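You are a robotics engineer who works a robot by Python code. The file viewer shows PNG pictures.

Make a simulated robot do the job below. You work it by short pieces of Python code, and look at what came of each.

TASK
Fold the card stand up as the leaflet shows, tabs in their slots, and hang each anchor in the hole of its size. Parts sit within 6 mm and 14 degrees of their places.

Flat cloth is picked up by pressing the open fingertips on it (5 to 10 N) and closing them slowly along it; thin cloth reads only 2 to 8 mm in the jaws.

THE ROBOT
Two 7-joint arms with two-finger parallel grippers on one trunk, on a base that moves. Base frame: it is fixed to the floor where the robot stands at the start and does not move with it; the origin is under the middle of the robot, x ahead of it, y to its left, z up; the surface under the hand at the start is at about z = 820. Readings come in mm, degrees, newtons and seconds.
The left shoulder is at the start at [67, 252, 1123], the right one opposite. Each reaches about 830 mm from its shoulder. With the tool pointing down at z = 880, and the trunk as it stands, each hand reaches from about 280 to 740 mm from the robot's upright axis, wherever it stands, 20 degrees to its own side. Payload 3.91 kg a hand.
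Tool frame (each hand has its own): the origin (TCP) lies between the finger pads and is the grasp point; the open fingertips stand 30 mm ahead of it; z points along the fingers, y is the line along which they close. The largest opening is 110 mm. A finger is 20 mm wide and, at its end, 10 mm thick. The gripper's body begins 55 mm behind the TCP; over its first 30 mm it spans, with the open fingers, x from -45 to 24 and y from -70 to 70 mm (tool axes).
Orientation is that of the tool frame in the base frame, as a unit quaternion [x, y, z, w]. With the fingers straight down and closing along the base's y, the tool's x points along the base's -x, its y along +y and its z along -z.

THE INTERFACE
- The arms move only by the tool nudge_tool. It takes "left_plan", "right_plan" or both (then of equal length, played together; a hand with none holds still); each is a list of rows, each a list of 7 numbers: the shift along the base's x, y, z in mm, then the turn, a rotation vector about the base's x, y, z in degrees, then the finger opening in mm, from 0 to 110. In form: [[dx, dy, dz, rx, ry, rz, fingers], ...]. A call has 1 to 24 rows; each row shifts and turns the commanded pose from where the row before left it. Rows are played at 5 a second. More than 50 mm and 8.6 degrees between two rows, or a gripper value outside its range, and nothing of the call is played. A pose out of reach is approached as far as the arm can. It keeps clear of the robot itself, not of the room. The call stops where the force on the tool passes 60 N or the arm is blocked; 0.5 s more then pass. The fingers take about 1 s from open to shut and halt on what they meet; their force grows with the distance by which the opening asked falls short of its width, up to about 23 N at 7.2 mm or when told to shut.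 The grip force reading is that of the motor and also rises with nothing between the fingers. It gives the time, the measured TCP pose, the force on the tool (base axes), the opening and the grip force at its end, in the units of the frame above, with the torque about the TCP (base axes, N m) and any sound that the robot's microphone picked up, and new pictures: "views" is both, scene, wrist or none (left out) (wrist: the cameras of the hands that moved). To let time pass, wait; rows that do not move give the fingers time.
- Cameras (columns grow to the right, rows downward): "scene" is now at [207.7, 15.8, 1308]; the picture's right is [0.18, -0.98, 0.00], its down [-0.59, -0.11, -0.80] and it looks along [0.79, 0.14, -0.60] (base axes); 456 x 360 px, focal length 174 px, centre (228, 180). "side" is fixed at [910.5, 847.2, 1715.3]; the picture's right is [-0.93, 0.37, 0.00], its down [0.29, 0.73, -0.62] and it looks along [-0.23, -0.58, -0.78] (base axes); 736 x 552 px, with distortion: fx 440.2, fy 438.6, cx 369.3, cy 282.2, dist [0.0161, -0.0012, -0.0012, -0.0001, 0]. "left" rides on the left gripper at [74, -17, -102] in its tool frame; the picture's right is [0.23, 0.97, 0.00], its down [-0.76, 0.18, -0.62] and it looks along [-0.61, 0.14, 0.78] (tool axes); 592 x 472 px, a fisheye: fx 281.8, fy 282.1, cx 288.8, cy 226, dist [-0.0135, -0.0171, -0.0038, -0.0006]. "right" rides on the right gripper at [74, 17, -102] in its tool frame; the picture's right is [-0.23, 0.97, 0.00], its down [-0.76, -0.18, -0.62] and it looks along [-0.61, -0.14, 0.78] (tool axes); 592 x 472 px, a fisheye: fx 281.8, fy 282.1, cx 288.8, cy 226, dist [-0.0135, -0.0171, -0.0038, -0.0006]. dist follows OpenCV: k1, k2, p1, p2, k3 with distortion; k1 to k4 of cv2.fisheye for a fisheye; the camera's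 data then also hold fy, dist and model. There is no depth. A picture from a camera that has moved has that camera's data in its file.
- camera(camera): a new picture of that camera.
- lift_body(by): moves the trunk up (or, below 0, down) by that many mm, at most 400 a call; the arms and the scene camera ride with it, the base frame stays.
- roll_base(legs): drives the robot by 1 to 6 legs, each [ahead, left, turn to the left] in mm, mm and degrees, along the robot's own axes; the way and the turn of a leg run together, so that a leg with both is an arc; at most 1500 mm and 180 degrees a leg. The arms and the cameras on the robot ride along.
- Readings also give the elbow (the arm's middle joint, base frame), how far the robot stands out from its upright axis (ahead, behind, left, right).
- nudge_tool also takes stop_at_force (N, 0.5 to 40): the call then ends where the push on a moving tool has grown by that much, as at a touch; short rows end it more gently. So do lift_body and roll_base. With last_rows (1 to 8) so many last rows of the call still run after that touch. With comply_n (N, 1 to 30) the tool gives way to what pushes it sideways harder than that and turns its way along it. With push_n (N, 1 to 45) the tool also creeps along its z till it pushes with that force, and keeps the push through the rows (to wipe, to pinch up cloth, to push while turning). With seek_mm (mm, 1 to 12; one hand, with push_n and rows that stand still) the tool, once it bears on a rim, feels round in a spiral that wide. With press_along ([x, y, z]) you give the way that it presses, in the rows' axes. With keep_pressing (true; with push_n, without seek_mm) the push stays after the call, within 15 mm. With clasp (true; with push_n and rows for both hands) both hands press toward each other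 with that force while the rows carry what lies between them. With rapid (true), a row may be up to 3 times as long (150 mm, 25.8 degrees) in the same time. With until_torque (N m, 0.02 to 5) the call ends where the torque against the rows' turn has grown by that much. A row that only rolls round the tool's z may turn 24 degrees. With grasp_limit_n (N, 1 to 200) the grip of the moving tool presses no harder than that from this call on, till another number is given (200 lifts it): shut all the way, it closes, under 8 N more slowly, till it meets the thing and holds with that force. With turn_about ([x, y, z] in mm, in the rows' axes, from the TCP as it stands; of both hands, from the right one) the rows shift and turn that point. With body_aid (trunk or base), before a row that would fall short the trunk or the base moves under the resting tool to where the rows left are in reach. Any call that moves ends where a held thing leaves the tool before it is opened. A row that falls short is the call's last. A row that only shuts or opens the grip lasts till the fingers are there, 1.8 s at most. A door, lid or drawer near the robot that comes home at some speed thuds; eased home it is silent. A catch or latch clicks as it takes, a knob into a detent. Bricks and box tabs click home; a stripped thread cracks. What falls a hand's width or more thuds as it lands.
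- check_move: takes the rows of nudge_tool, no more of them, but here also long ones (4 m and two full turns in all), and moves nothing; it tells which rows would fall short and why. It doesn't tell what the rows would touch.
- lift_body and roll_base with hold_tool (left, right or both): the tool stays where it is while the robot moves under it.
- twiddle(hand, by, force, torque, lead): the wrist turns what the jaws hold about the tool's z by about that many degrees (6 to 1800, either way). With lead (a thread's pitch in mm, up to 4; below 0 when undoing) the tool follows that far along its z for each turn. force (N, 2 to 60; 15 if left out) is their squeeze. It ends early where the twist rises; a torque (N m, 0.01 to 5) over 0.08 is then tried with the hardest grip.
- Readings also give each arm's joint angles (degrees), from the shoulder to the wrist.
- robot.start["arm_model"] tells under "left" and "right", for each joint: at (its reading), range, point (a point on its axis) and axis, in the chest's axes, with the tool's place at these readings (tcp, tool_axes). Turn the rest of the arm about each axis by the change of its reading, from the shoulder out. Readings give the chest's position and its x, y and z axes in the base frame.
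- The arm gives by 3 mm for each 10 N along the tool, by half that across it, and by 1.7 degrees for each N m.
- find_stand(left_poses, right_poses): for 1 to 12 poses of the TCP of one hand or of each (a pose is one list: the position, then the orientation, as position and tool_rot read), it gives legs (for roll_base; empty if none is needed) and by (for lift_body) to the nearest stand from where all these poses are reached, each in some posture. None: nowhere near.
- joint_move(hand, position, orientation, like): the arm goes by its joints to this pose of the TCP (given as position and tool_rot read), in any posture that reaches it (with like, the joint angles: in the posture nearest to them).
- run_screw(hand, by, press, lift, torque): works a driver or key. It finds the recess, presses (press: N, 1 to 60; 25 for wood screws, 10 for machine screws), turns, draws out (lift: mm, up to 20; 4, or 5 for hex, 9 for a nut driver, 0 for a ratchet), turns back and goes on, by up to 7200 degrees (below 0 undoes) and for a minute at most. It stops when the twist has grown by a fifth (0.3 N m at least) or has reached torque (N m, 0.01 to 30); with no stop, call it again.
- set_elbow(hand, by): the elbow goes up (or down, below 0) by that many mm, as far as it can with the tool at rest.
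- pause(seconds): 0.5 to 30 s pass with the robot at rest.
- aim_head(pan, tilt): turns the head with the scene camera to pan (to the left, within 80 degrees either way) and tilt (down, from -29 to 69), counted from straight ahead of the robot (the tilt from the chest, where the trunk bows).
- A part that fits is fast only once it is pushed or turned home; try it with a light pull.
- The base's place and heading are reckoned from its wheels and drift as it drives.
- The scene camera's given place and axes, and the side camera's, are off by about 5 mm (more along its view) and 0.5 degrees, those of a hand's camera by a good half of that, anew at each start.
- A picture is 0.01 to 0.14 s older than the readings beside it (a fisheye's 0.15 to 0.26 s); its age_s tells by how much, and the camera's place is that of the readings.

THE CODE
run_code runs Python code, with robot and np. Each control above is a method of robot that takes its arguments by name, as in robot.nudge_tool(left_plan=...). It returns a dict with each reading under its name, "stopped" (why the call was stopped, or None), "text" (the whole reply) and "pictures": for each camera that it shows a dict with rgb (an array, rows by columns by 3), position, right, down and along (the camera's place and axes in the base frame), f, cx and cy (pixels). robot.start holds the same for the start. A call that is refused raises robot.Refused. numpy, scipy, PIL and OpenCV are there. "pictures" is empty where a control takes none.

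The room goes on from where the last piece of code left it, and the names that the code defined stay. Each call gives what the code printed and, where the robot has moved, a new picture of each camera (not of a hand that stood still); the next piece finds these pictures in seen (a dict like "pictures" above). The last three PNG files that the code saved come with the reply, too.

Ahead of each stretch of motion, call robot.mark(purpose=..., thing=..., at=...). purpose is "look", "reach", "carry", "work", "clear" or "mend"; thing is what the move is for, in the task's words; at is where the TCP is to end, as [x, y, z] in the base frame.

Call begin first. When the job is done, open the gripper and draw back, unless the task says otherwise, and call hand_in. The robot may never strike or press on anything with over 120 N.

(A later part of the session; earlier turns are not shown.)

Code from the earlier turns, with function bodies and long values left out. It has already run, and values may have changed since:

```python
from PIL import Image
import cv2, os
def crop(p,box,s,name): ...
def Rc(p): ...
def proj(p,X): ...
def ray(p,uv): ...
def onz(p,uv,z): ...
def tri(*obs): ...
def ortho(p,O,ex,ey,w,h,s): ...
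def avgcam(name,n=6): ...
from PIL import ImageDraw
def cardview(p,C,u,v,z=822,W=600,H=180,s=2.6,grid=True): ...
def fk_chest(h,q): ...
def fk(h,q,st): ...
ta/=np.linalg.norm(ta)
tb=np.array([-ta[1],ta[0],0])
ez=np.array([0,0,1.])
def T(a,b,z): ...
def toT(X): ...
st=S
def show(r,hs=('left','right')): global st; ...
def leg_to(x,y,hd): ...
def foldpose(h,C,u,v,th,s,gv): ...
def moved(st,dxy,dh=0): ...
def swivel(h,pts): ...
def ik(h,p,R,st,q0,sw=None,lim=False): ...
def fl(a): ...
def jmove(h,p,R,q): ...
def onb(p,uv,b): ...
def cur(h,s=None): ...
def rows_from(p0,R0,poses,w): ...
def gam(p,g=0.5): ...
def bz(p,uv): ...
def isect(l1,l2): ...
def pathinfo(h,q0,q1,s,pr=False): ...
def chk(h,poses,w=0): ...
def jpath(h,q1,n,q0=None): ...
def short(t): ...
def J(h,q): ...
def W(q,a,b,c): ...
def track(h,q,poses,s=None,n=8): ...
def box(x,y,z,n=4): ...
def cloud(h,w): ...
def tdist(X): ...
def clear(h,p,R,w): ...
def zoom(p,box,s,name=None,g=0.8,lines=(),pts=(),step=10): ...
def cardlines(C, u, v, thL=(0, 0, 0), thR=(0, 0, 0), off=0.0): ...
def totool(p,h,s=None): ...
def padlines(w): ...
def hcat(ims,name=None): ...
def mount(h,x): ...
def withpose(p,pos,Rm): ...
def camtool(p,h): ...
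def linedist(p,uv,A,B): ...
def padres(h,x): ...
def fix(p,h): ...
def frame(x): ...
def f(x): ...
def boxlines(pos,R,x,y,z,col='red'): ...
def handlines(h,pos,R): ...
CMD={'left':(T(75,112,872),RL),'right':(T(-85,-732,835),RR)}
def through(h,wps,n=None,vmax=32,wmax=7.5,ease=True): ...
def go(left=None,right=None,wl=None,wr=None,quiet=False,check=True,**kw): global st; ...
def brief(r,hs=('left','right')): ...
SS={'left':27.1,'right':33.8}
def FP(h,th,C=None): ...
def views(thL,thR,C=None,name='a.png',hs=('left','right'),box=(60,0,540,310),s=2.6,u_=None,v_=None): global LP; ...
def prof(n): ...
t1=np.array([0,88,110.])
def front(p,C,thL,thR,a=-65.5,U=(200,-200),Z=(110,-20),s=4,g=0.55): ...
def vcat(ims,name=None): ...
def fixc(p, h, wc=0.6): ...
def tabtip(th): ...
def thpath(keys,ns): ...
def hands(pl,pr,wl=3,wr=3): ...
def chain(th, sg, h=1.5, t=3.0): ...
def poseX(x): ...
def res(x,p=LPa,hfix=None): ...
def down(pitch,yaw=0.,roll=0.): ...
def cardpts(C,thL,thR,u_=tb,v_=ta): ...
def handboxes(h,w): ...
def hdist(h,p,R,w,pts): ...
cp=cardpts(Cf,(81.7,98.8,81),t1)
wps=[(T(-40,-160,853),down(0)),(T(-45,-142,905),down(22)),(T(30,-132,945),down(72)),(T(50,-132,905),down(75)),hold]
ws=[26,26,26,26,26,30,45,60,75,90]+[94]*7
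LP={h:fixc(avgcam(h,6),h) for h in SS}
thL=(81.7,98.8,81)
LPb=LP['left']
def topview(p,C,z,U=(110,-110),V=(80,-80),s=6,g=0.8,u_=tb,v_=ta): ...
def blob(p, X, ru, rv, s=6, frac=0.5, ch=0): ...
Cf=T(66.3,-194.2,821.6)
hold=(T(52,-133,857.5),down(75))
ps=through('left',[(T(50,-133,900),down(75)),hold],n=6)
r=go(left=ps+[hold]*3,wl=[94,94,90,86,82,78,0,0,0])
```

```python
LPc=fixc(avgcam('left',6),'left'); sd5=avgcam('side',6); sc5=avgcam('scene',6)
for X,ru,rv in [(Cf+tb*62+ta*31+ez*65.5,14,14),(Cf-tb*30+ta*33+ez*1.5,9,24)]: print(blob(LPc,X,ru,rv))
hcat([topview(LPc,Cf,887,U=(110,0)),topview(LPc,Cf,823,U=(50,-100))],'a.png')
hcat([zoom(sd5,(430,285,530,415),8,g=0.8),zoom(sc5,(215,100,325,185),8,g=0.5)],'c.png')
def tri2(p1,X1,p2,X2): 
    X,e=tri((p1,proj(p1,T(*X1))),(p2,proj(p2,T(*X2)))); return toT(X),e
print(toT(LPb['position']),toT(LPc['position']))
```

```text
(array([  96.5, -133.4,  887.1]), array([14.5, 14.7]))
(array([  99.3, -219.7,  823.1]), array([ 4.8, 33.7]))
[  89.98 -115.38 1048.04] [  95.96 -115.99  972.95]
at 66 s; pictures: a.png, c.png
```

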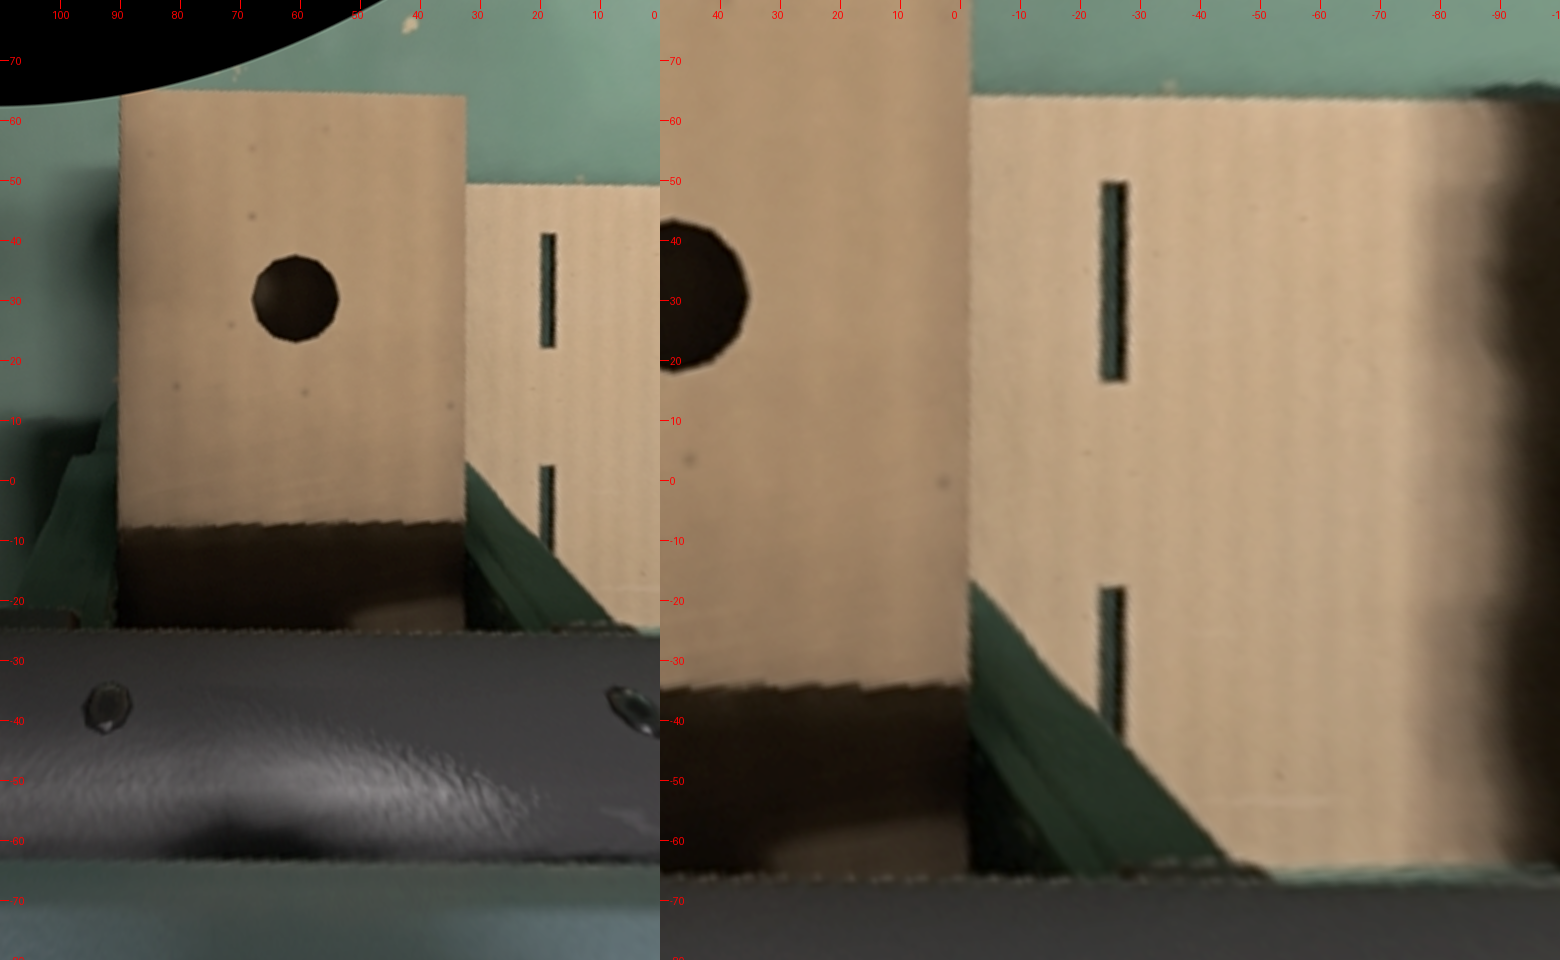

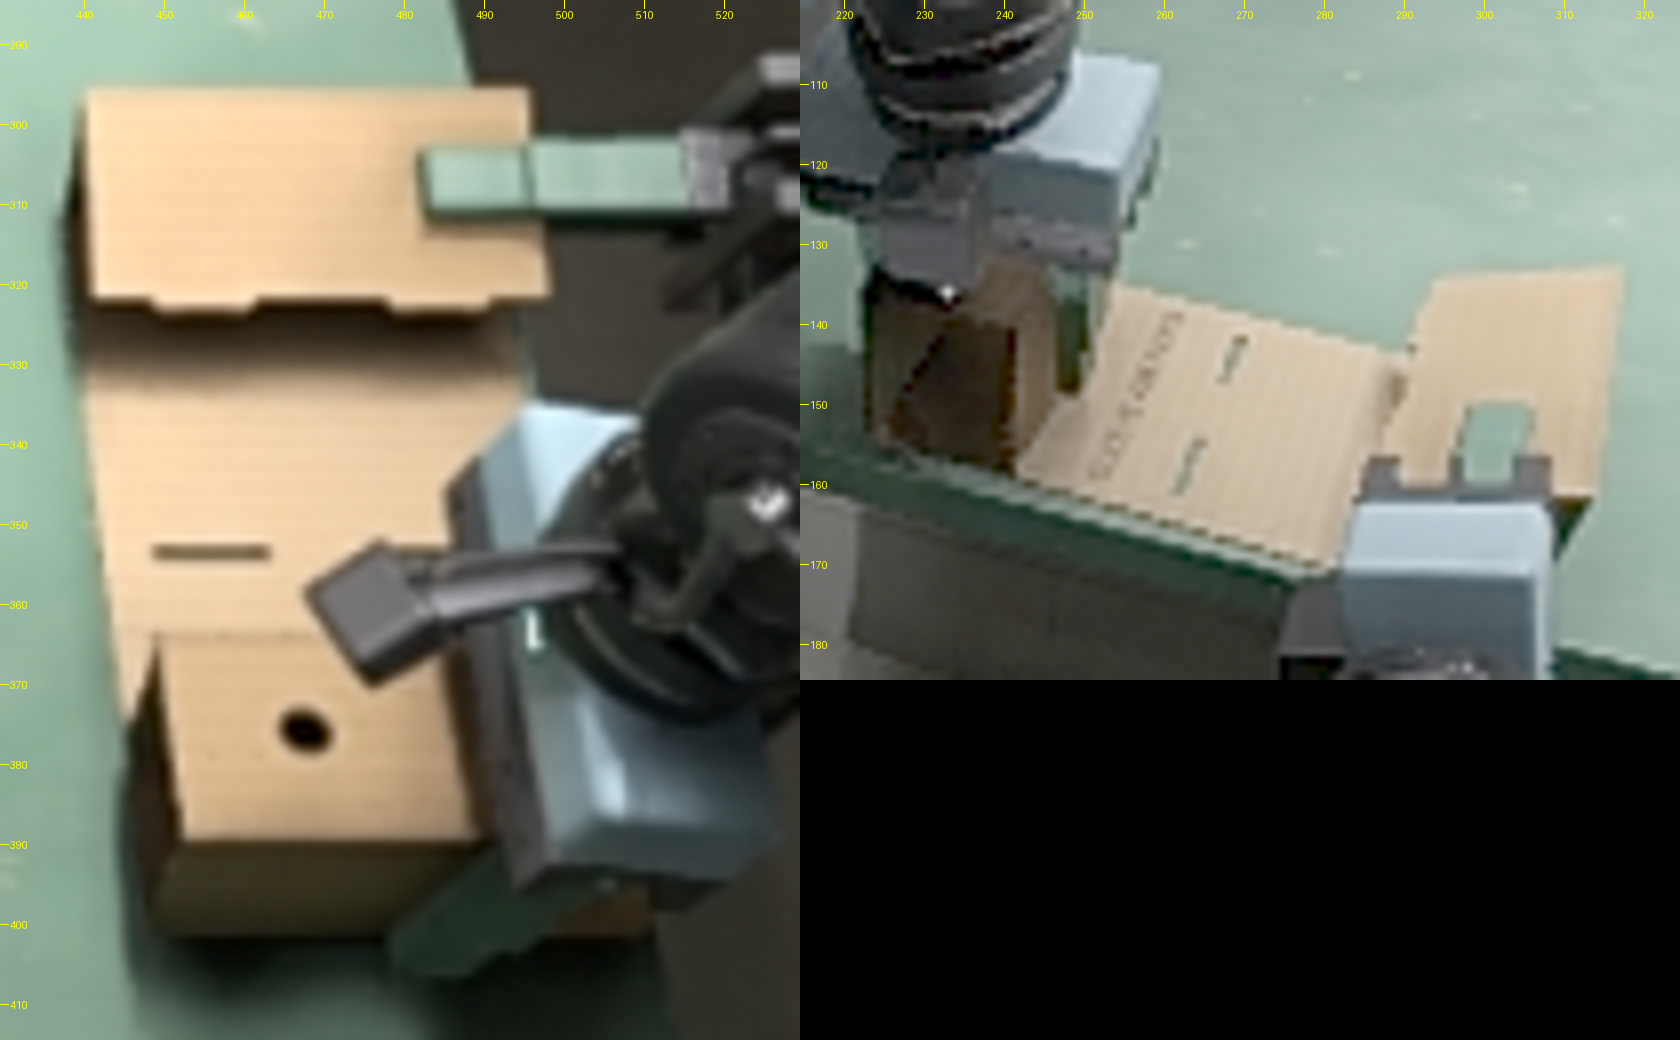

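```python
Cf=T(67.5,-190,821.8)
TH=thpath([(0,86,112),(3,86,111),(50,81,106),(84,80,101),(90,81,99)],[2,6,5,2])
print([tabtip(t).round(1).tolist() for t in TH]); print(np.diff(TH.sum(1)))
psR=[FP('right',t) for t in TH]
hp=(hold[0]-ez*2.5,hold[1]); psL=[(hold[0]-ez*1.5,hold[1])]+[hp]*(len(TH)-1)
print([hands(hp,p,58) for p in psR],[hdist('left',*hp,58,cardpts(Cf,(0,0,0),t)[4*14*27+14*27:]) for t in TH[-6:]],[min(clear('right',*p,3).values()) for p in psR])
robot.mark(purpose='work',thing='card stand (fold the right wall over, step 4)',at=fl(psR[-1][0]))
r=go(left=psL,right=psR)
LP={h:fixc(avgcam(h,6),h) for h in SS}
front(LP['right'],Cf,(90,90,90),TH[-1],U=(130,-130),s=6).save('a.png')
zoom(LP['left'],(340,40,592,300),5,'b.png',lines=cardlines(Cf,tb,ta,(90,90,90),TH[-1],off=0),step=20,g=0.6);
```

```text
[[89.9, 36.0], [88.4, 36.8], [85.6, 38.0], [81.0, 39.5], [74.7, 40.6], [67.4, 40.5], [60.1, 39.0], [53.7, 36.4], [48.1, 32.8], [42.8, 28.3], [38.2, 23.2], [34.7, 18.1], [32.1, 13.9], [30.5, 10.4], [29.6, 7.4]]
[1.52 3.06 5.33 6.83 7.56 7.52 6.7  6.3  6.48 6.13 5.25 3.83 2.83 2.17]
[82, 80, 75, 67, 60, 55, 53, 45, 39, 32, 25, 20, 20, 23, 26] ['body:46', 'body:38', 'body:31', 'body:25', 'body:20', 'body:18'] [34, 35, 38, 42, 42, 43, 43, 43, 44, 45, 44, 43, 41, 38, 36]
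t 69.1 stopped: None {"left joints allow a turn about the tool's z of": [40.0, -310.0], "right joints allow a turn about the tool's z of": [270.0, -90.0]}
  left T [  52.3 -132.6  856.8] err [0.3 0.4 1.8] [-0.8 -0.1 -0.2] F [-1.2  1.7  3. ] M [-0.56 -0.07 -0.06] w 58.2 23.2 j [ 120.   29.  -73.   84.   72.  -93. -129.] el [-201.   91.  974.]
  right T [   6.6 -219.8  866.1] err [ 0.1 -0.2  0.1] [-0.   0.  -0.1] F [ 1.7 -1.   0.7] M [0.09 0.01 0.03] w 2.5 23.2 j [ 118.   -1. -104.   94.   -8.  -97.  -76.] el [-176. -516.  944.]
at 69 s; pictures: scene, right, side, a.png, b.png
```

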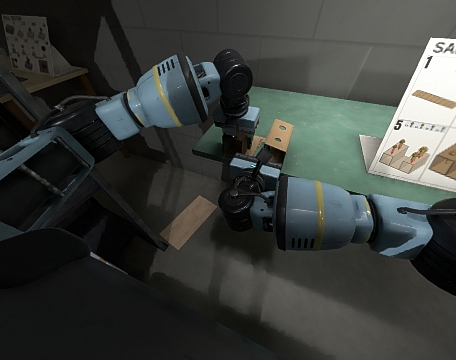

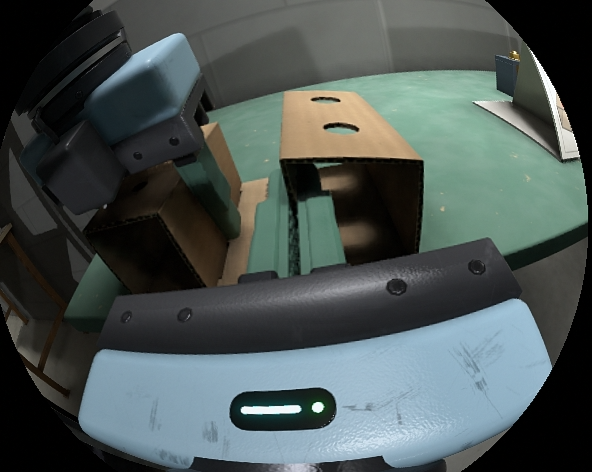

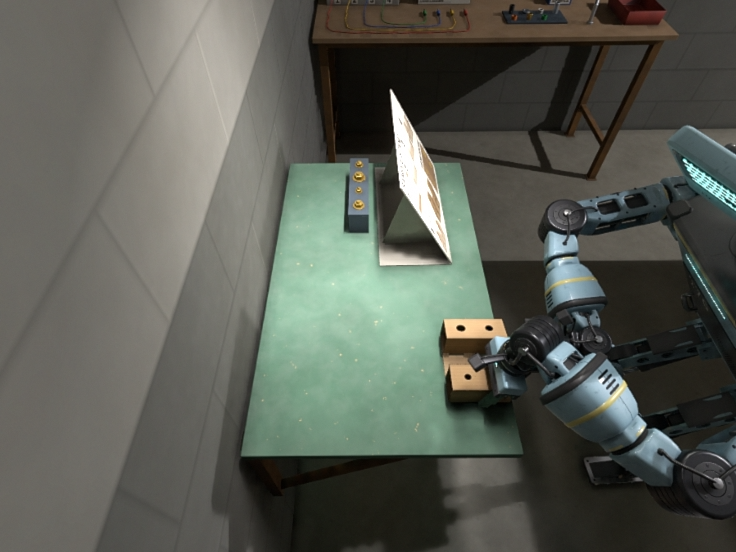

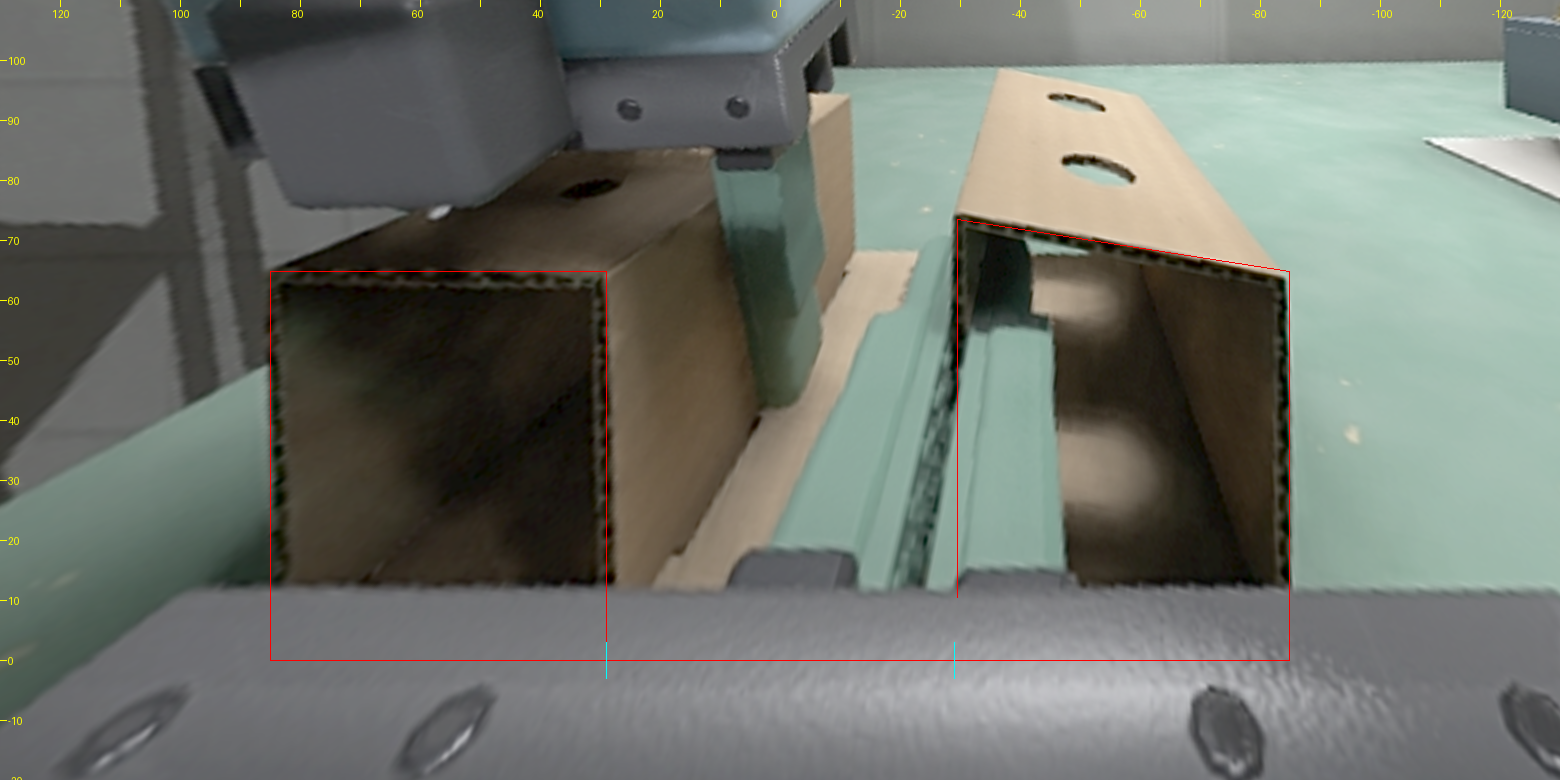

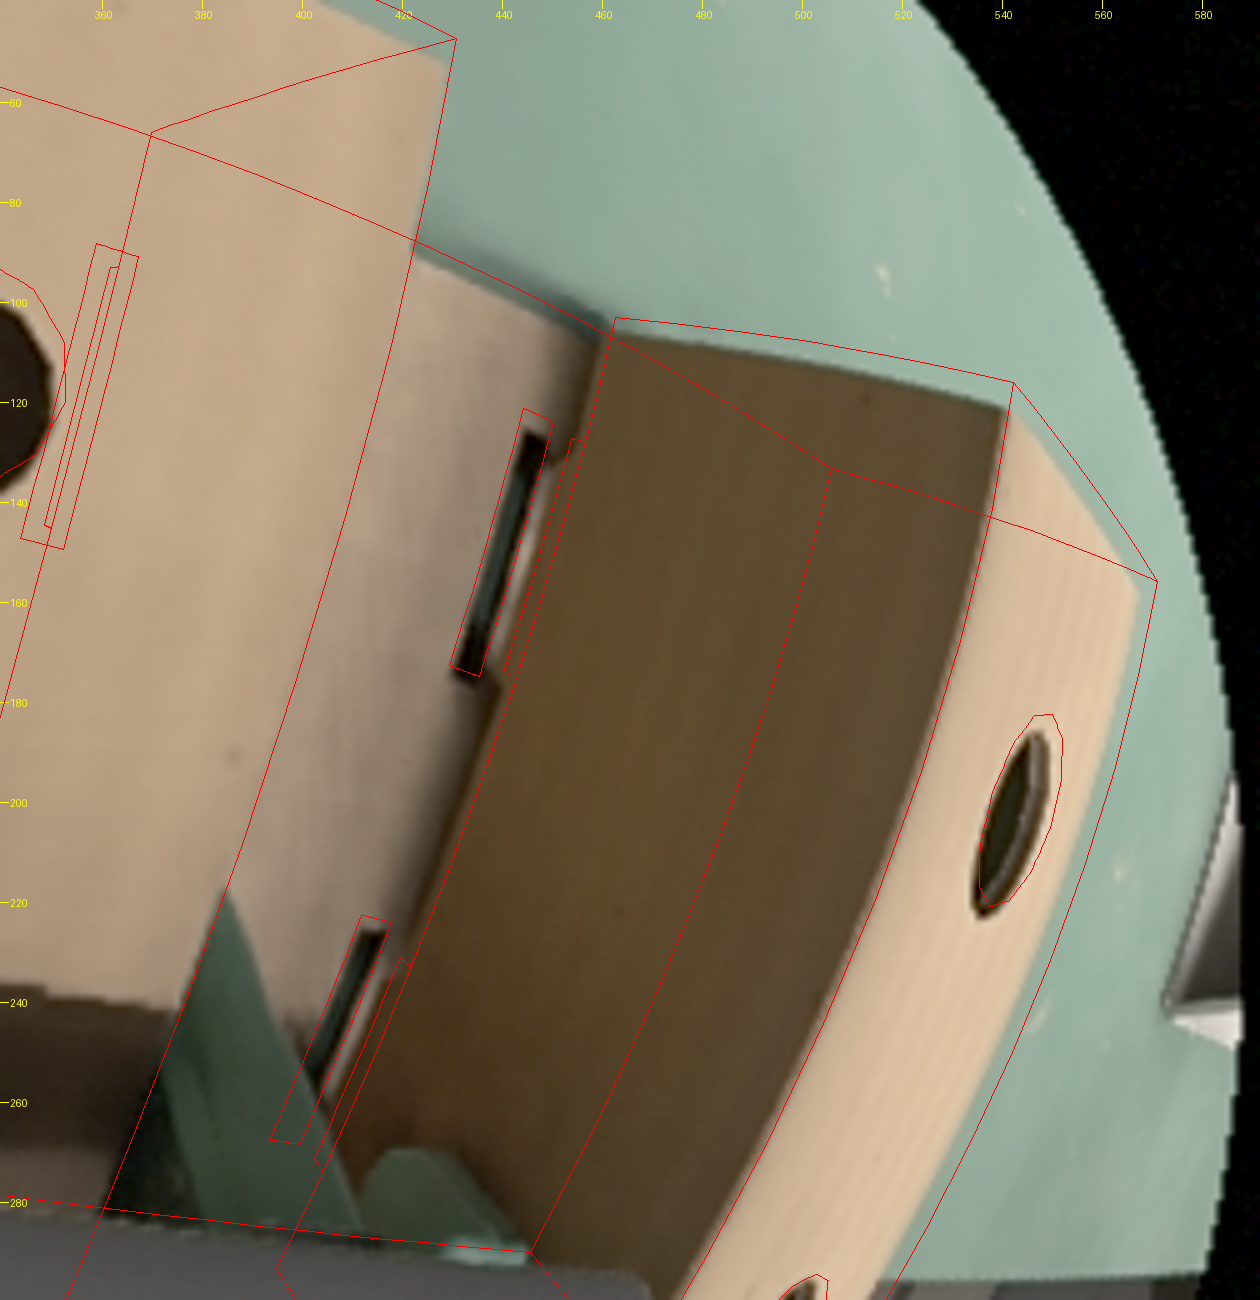

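```python
pf=FP('right',(90,90,90),Cf-ez*1.0-tb*0.1)
robot.mark(purpose='work',thing='card stand (press the right tabs into their slots)',at=fl(pf[0]))
r=go(right=through('right',[pf],n=5)); brief(r,['left'])
LP={h:fixc(avgcam(h,6),h) for h in SS}
SQ=(90,90,90)
front(LP['right'],Cf,SQ,SQ,U=(130,-130),s=6).save('a.png')
zoom(LP['left'],(380,70,520,300),5,'b.png',step=20,g=0.6);
```

```text
t 70.4 stopped: None {"right joints allow a turn about the tool's z of": [270.0, -90.0]}
  right T [   6.4 -218.7  859.2] err [-0.1  0.3  3. ] [-0.   0.1  0. ] F [-0.5 -1.2  6.5] M [-0.03  0.2   0.02] w 2.5 22.9 j [ 117.   -1. -105.   93.   -8.  -97.  -76.] el [-177. -516.  940.]
t 70.4 stopped: None {"right joints allow a turn about the tool's z of": [270.0, -90.0]}
  left T [  52.  -132.7  856.6] err [0.  0.3 1.6] [-0.9 -0.1 -0.1] F [1.8 0.8 1.3] M [-0.67 -0.07 -0.02] w 58.2 22.6 j [ 120.   29.  -73.   84.   72.  -93. -129.] el [-201.   88.  976.]
at 70 s; pictures: scene, right, side, a.png, b.png
```

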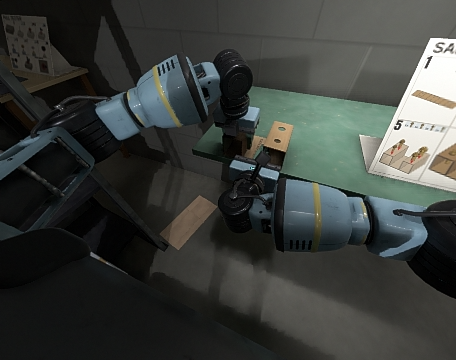

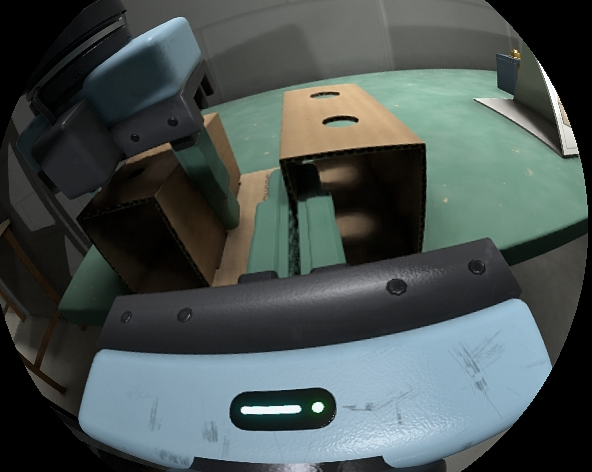

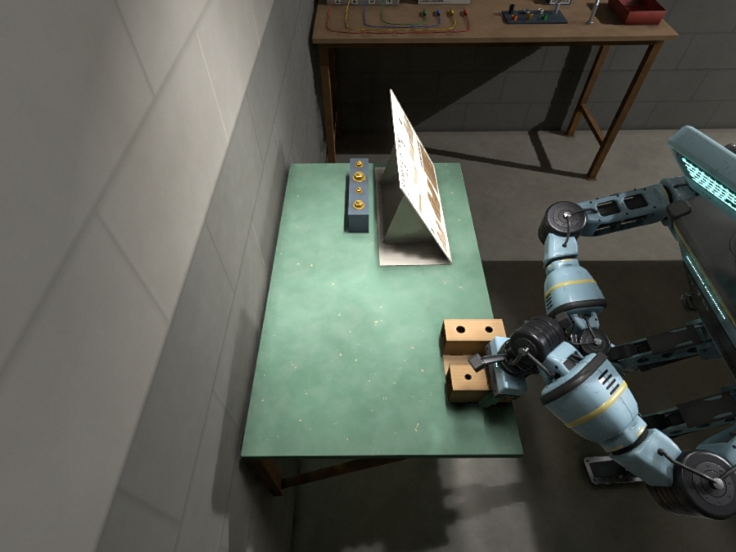

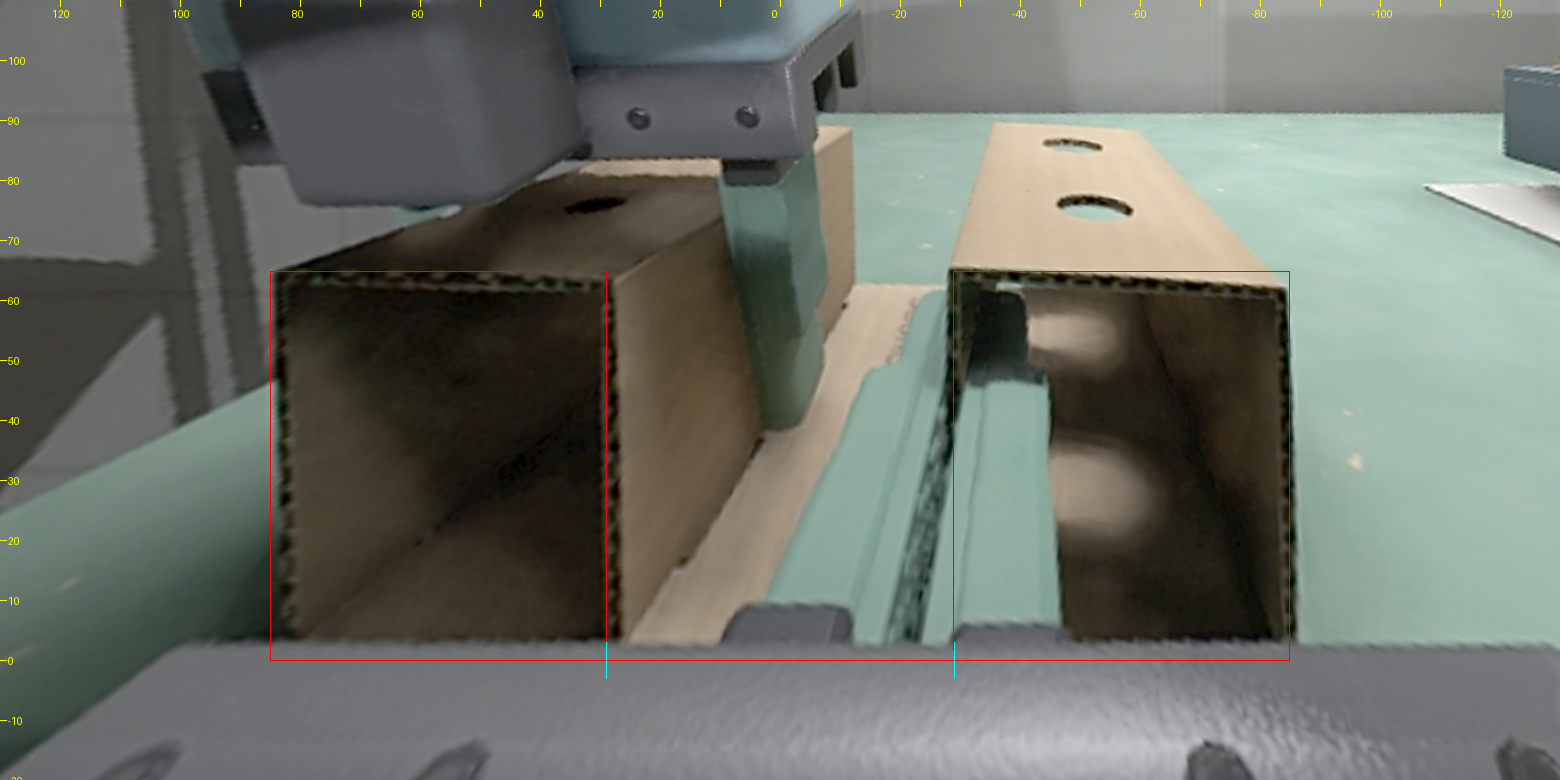

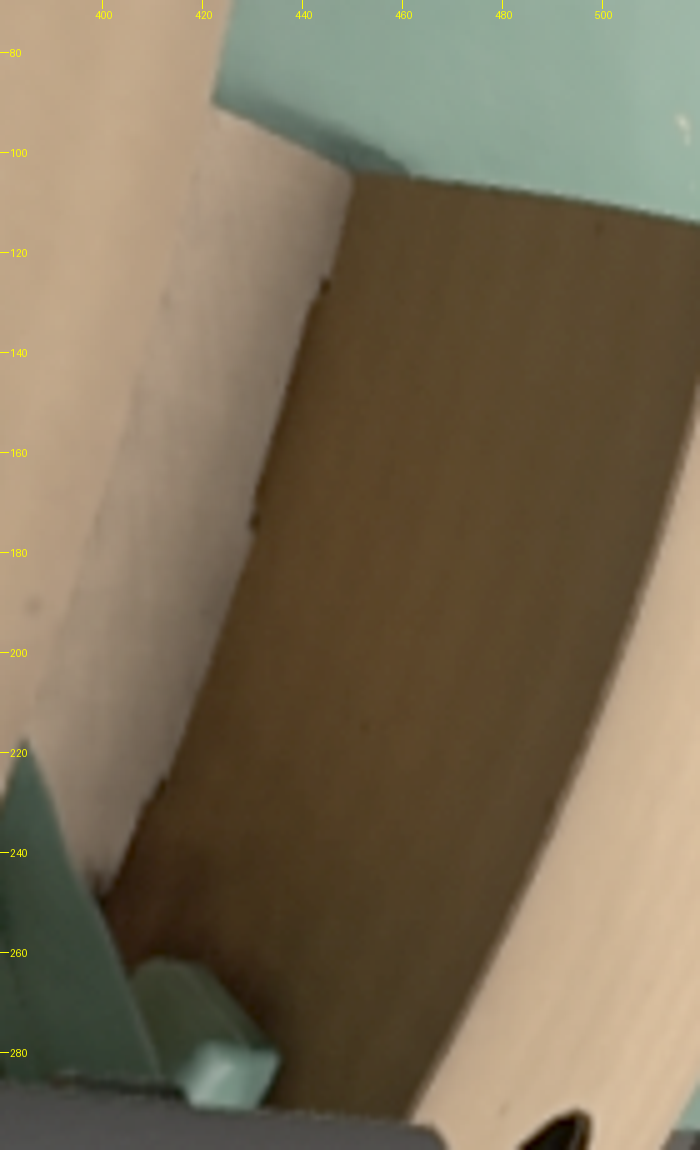

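```python
p_,R_=CMD['right']
ps=[(p_+ez*1.8-tb*0.7,R_),(p_+ez*1.8-tb*1.8,R_),(p_+ez*0.8-tb*1.8,R_),(p_-tb*1.8-ez*0.5,R_)]
robot.mark(purpose='work',thing='card stand (press the right tabs into their slots)',at=fl(ps[-1][0]))
r=go(right=ps); brief(r,['left'])
LP={h:fixc(avgcam(h,6),h) for h in SS}
front(LP['right'],Cf,SQ,SQ,U=(130,-130),s=6).save('a.png')
zoom(LP['left'],(380,70,520,300),4,'b.png',step=20,g=0.6);
```

```text
t 71.5 stopped: None {"right joints allow a turn about the tool's z of": [270.0, -90.0]}
  right T [   6.7 -219.9  857.6] err [0.2 0.9 1.9] [ 0.1  0.  -0.2] F [0.2 0.8 8.8] M [-0.01  0.22  0.02] w 2.5 23.5 j [ 117.   -1. -105.   93.   -8.  -97.  -76.] el [-178. -514.  937.]
t 71.5 stopped: None {"right joints allow a turn about the tool's z of": [270.0, -90.0]}
  left T [  53.2 -133.2  854.9] err [ 1.2 -0.2 -0.1] [-1.1 -0.  -0.1] F [0.2 0.2 0.8] M [-0.67 -0.06  0.  ] w 58.2 22.6 j [ 120.   29.  -73.   84.   72.  -93. -129.] el [-204.   89.  972.]
at 72 s; pictures: scene, right, side, a.png, b.png
```

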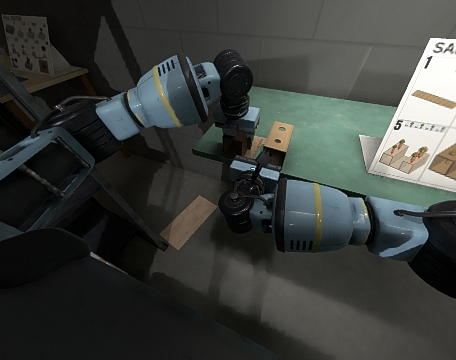

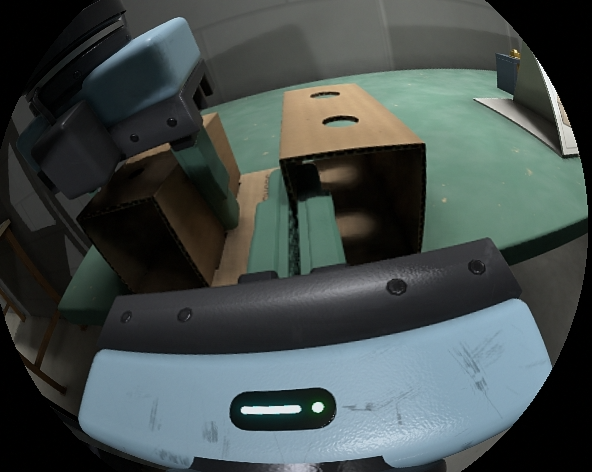

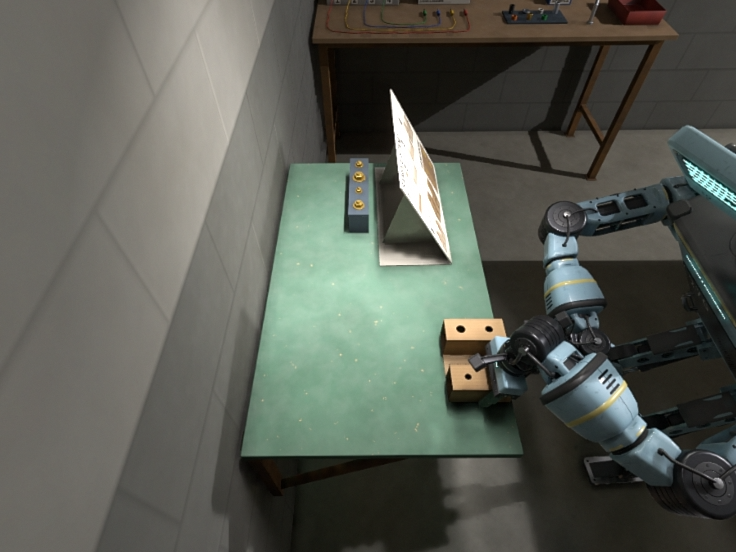

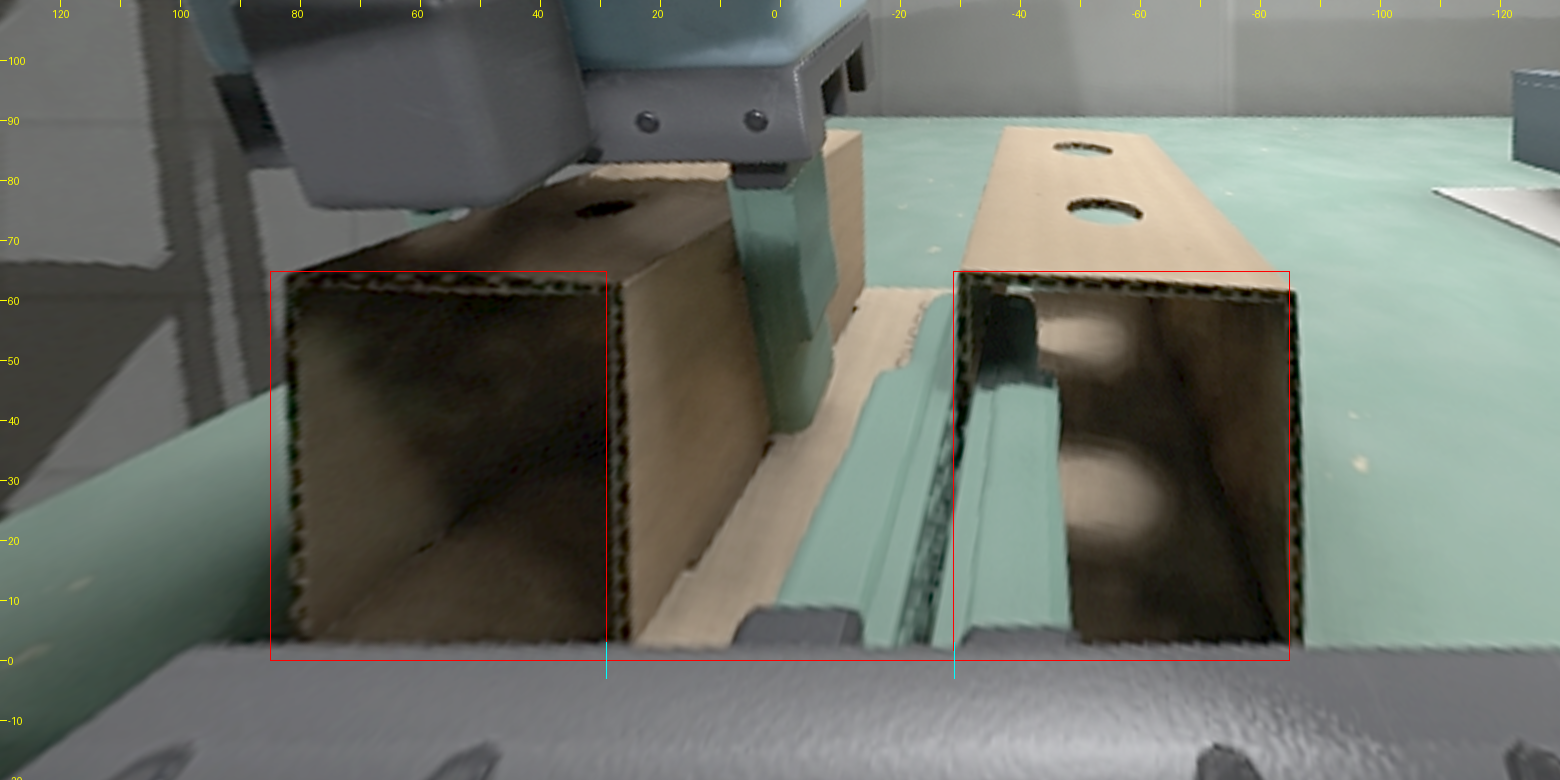

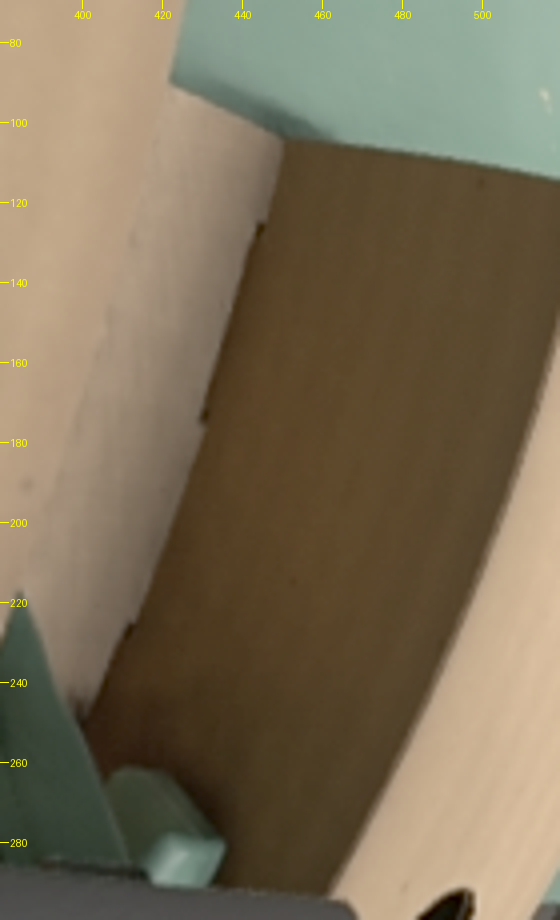

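```python
hcat([zoom(LP['left'],(420,110,460,185),14,step=5,g=0.6),zoom(LP['left'],(390,200,430,275),14,step=5,g=0.6)],'a.png')
print(toT(CMD['right'][0]),toT(camtool(seen['right'],'right')[0]),toT(cur('right')[0]),toT(J('right',st['right_joint angles'])[0]))
```

```text
[   6.5 -220.8  855.7] [   6.82 -220.17  858.71] [   6.74 -219.86  857.6 ] [   6.87 -220.4   859.6 ]
at 72 s; pictures: a.png
```

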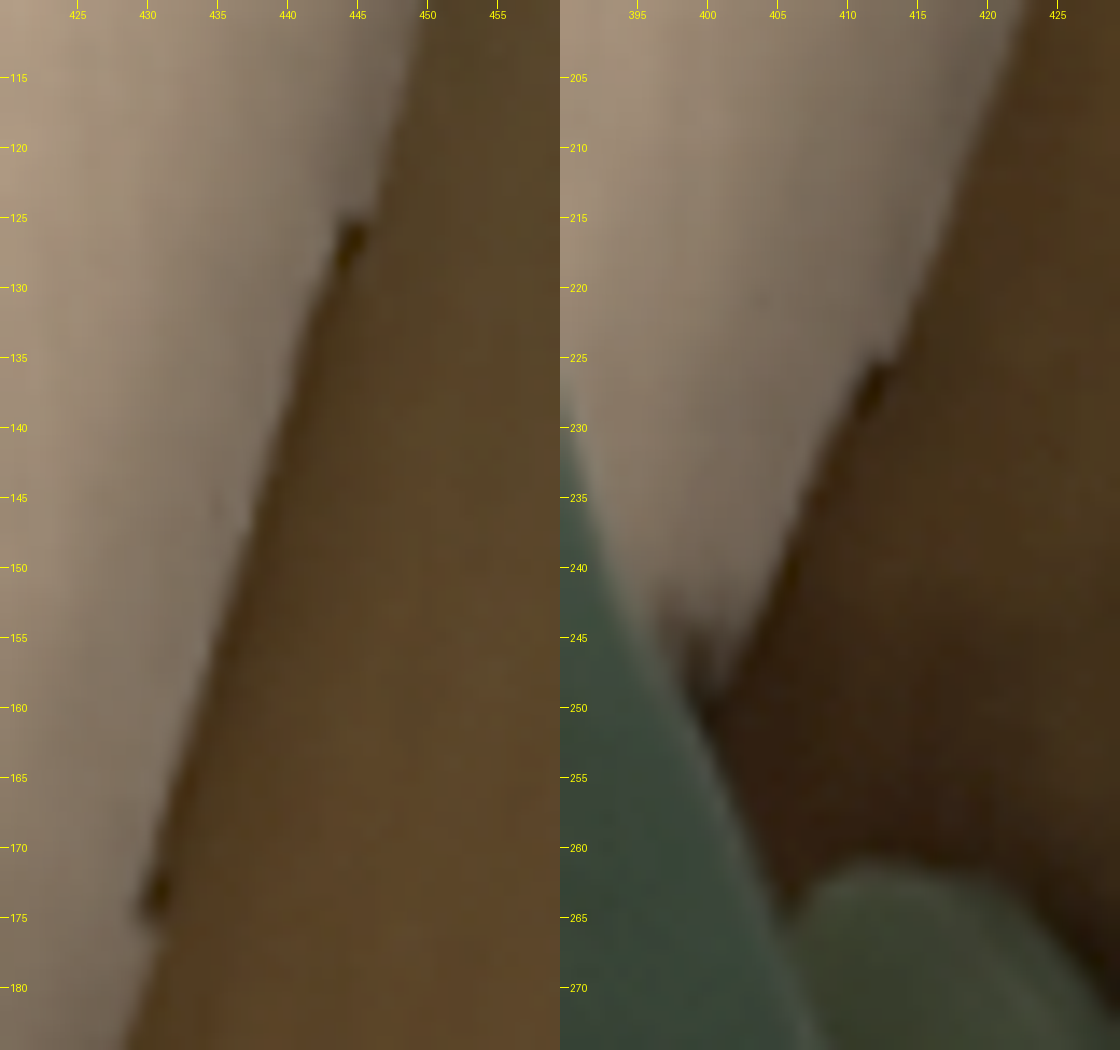

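```python
prevL=LP['left']; prevR=LP['right']
p_,R_=CMD['right']
ps=[(p_+ez*2.5,R_),(p_+ez*3.8-tb*0.9,R_)]
robot.mark(purpose='work',thing='card stand (press the right tabs into their slots)',at=fl(p_-tb*0.9))
r=go(right=ps,check=False); brief(r,['left'])
LP={h:fixc(avgcam(h,6),h) for h in SS}
front(LP['right'],Cf,SQ,SQ,U=(130,-130),s=6).save('a.png')
hcat([zoom(prevL,(420,95,470,185),10,step=5,g=0.6),zoom(LP['left'],(420,95,470,185),10,step=5,g=0.6)],'b.png');
```

```text
t 72.3 stopped: None {"right joints allow a turn about the tool's z of": [270.0, -90.0]}
  right T [   5.9 -221.1  858.7] err [-0.6  0.6 -0.8] [-0.  -0.  -0.1] F [ 1.8  1.  -0.1] M [ 0.01 -0.04  0.02] w 2.5 23.2 j [ 117.   -1. -105.   94.   -8.  -97.  -76.] el [-175. -517.  939.]
t 72.3 stopped: None {"right joints allow a turn about the tool's z of": [270.0, -90.0]}
  left T [  52.5 -133.7  855.7] err [ 0.5 -0.7  0.7] [-0.8 -0.  -0.2] F [-0.6 -1.4  2.9] M [-0.5  -0.11  0.03] w 58.2 23.2 j [ 120.   29.  -73.   84.   72.  -93. -129.] el [-201.   94.  976.]
at 72 s; pictures: scene, right, side, a.png, b.png
```

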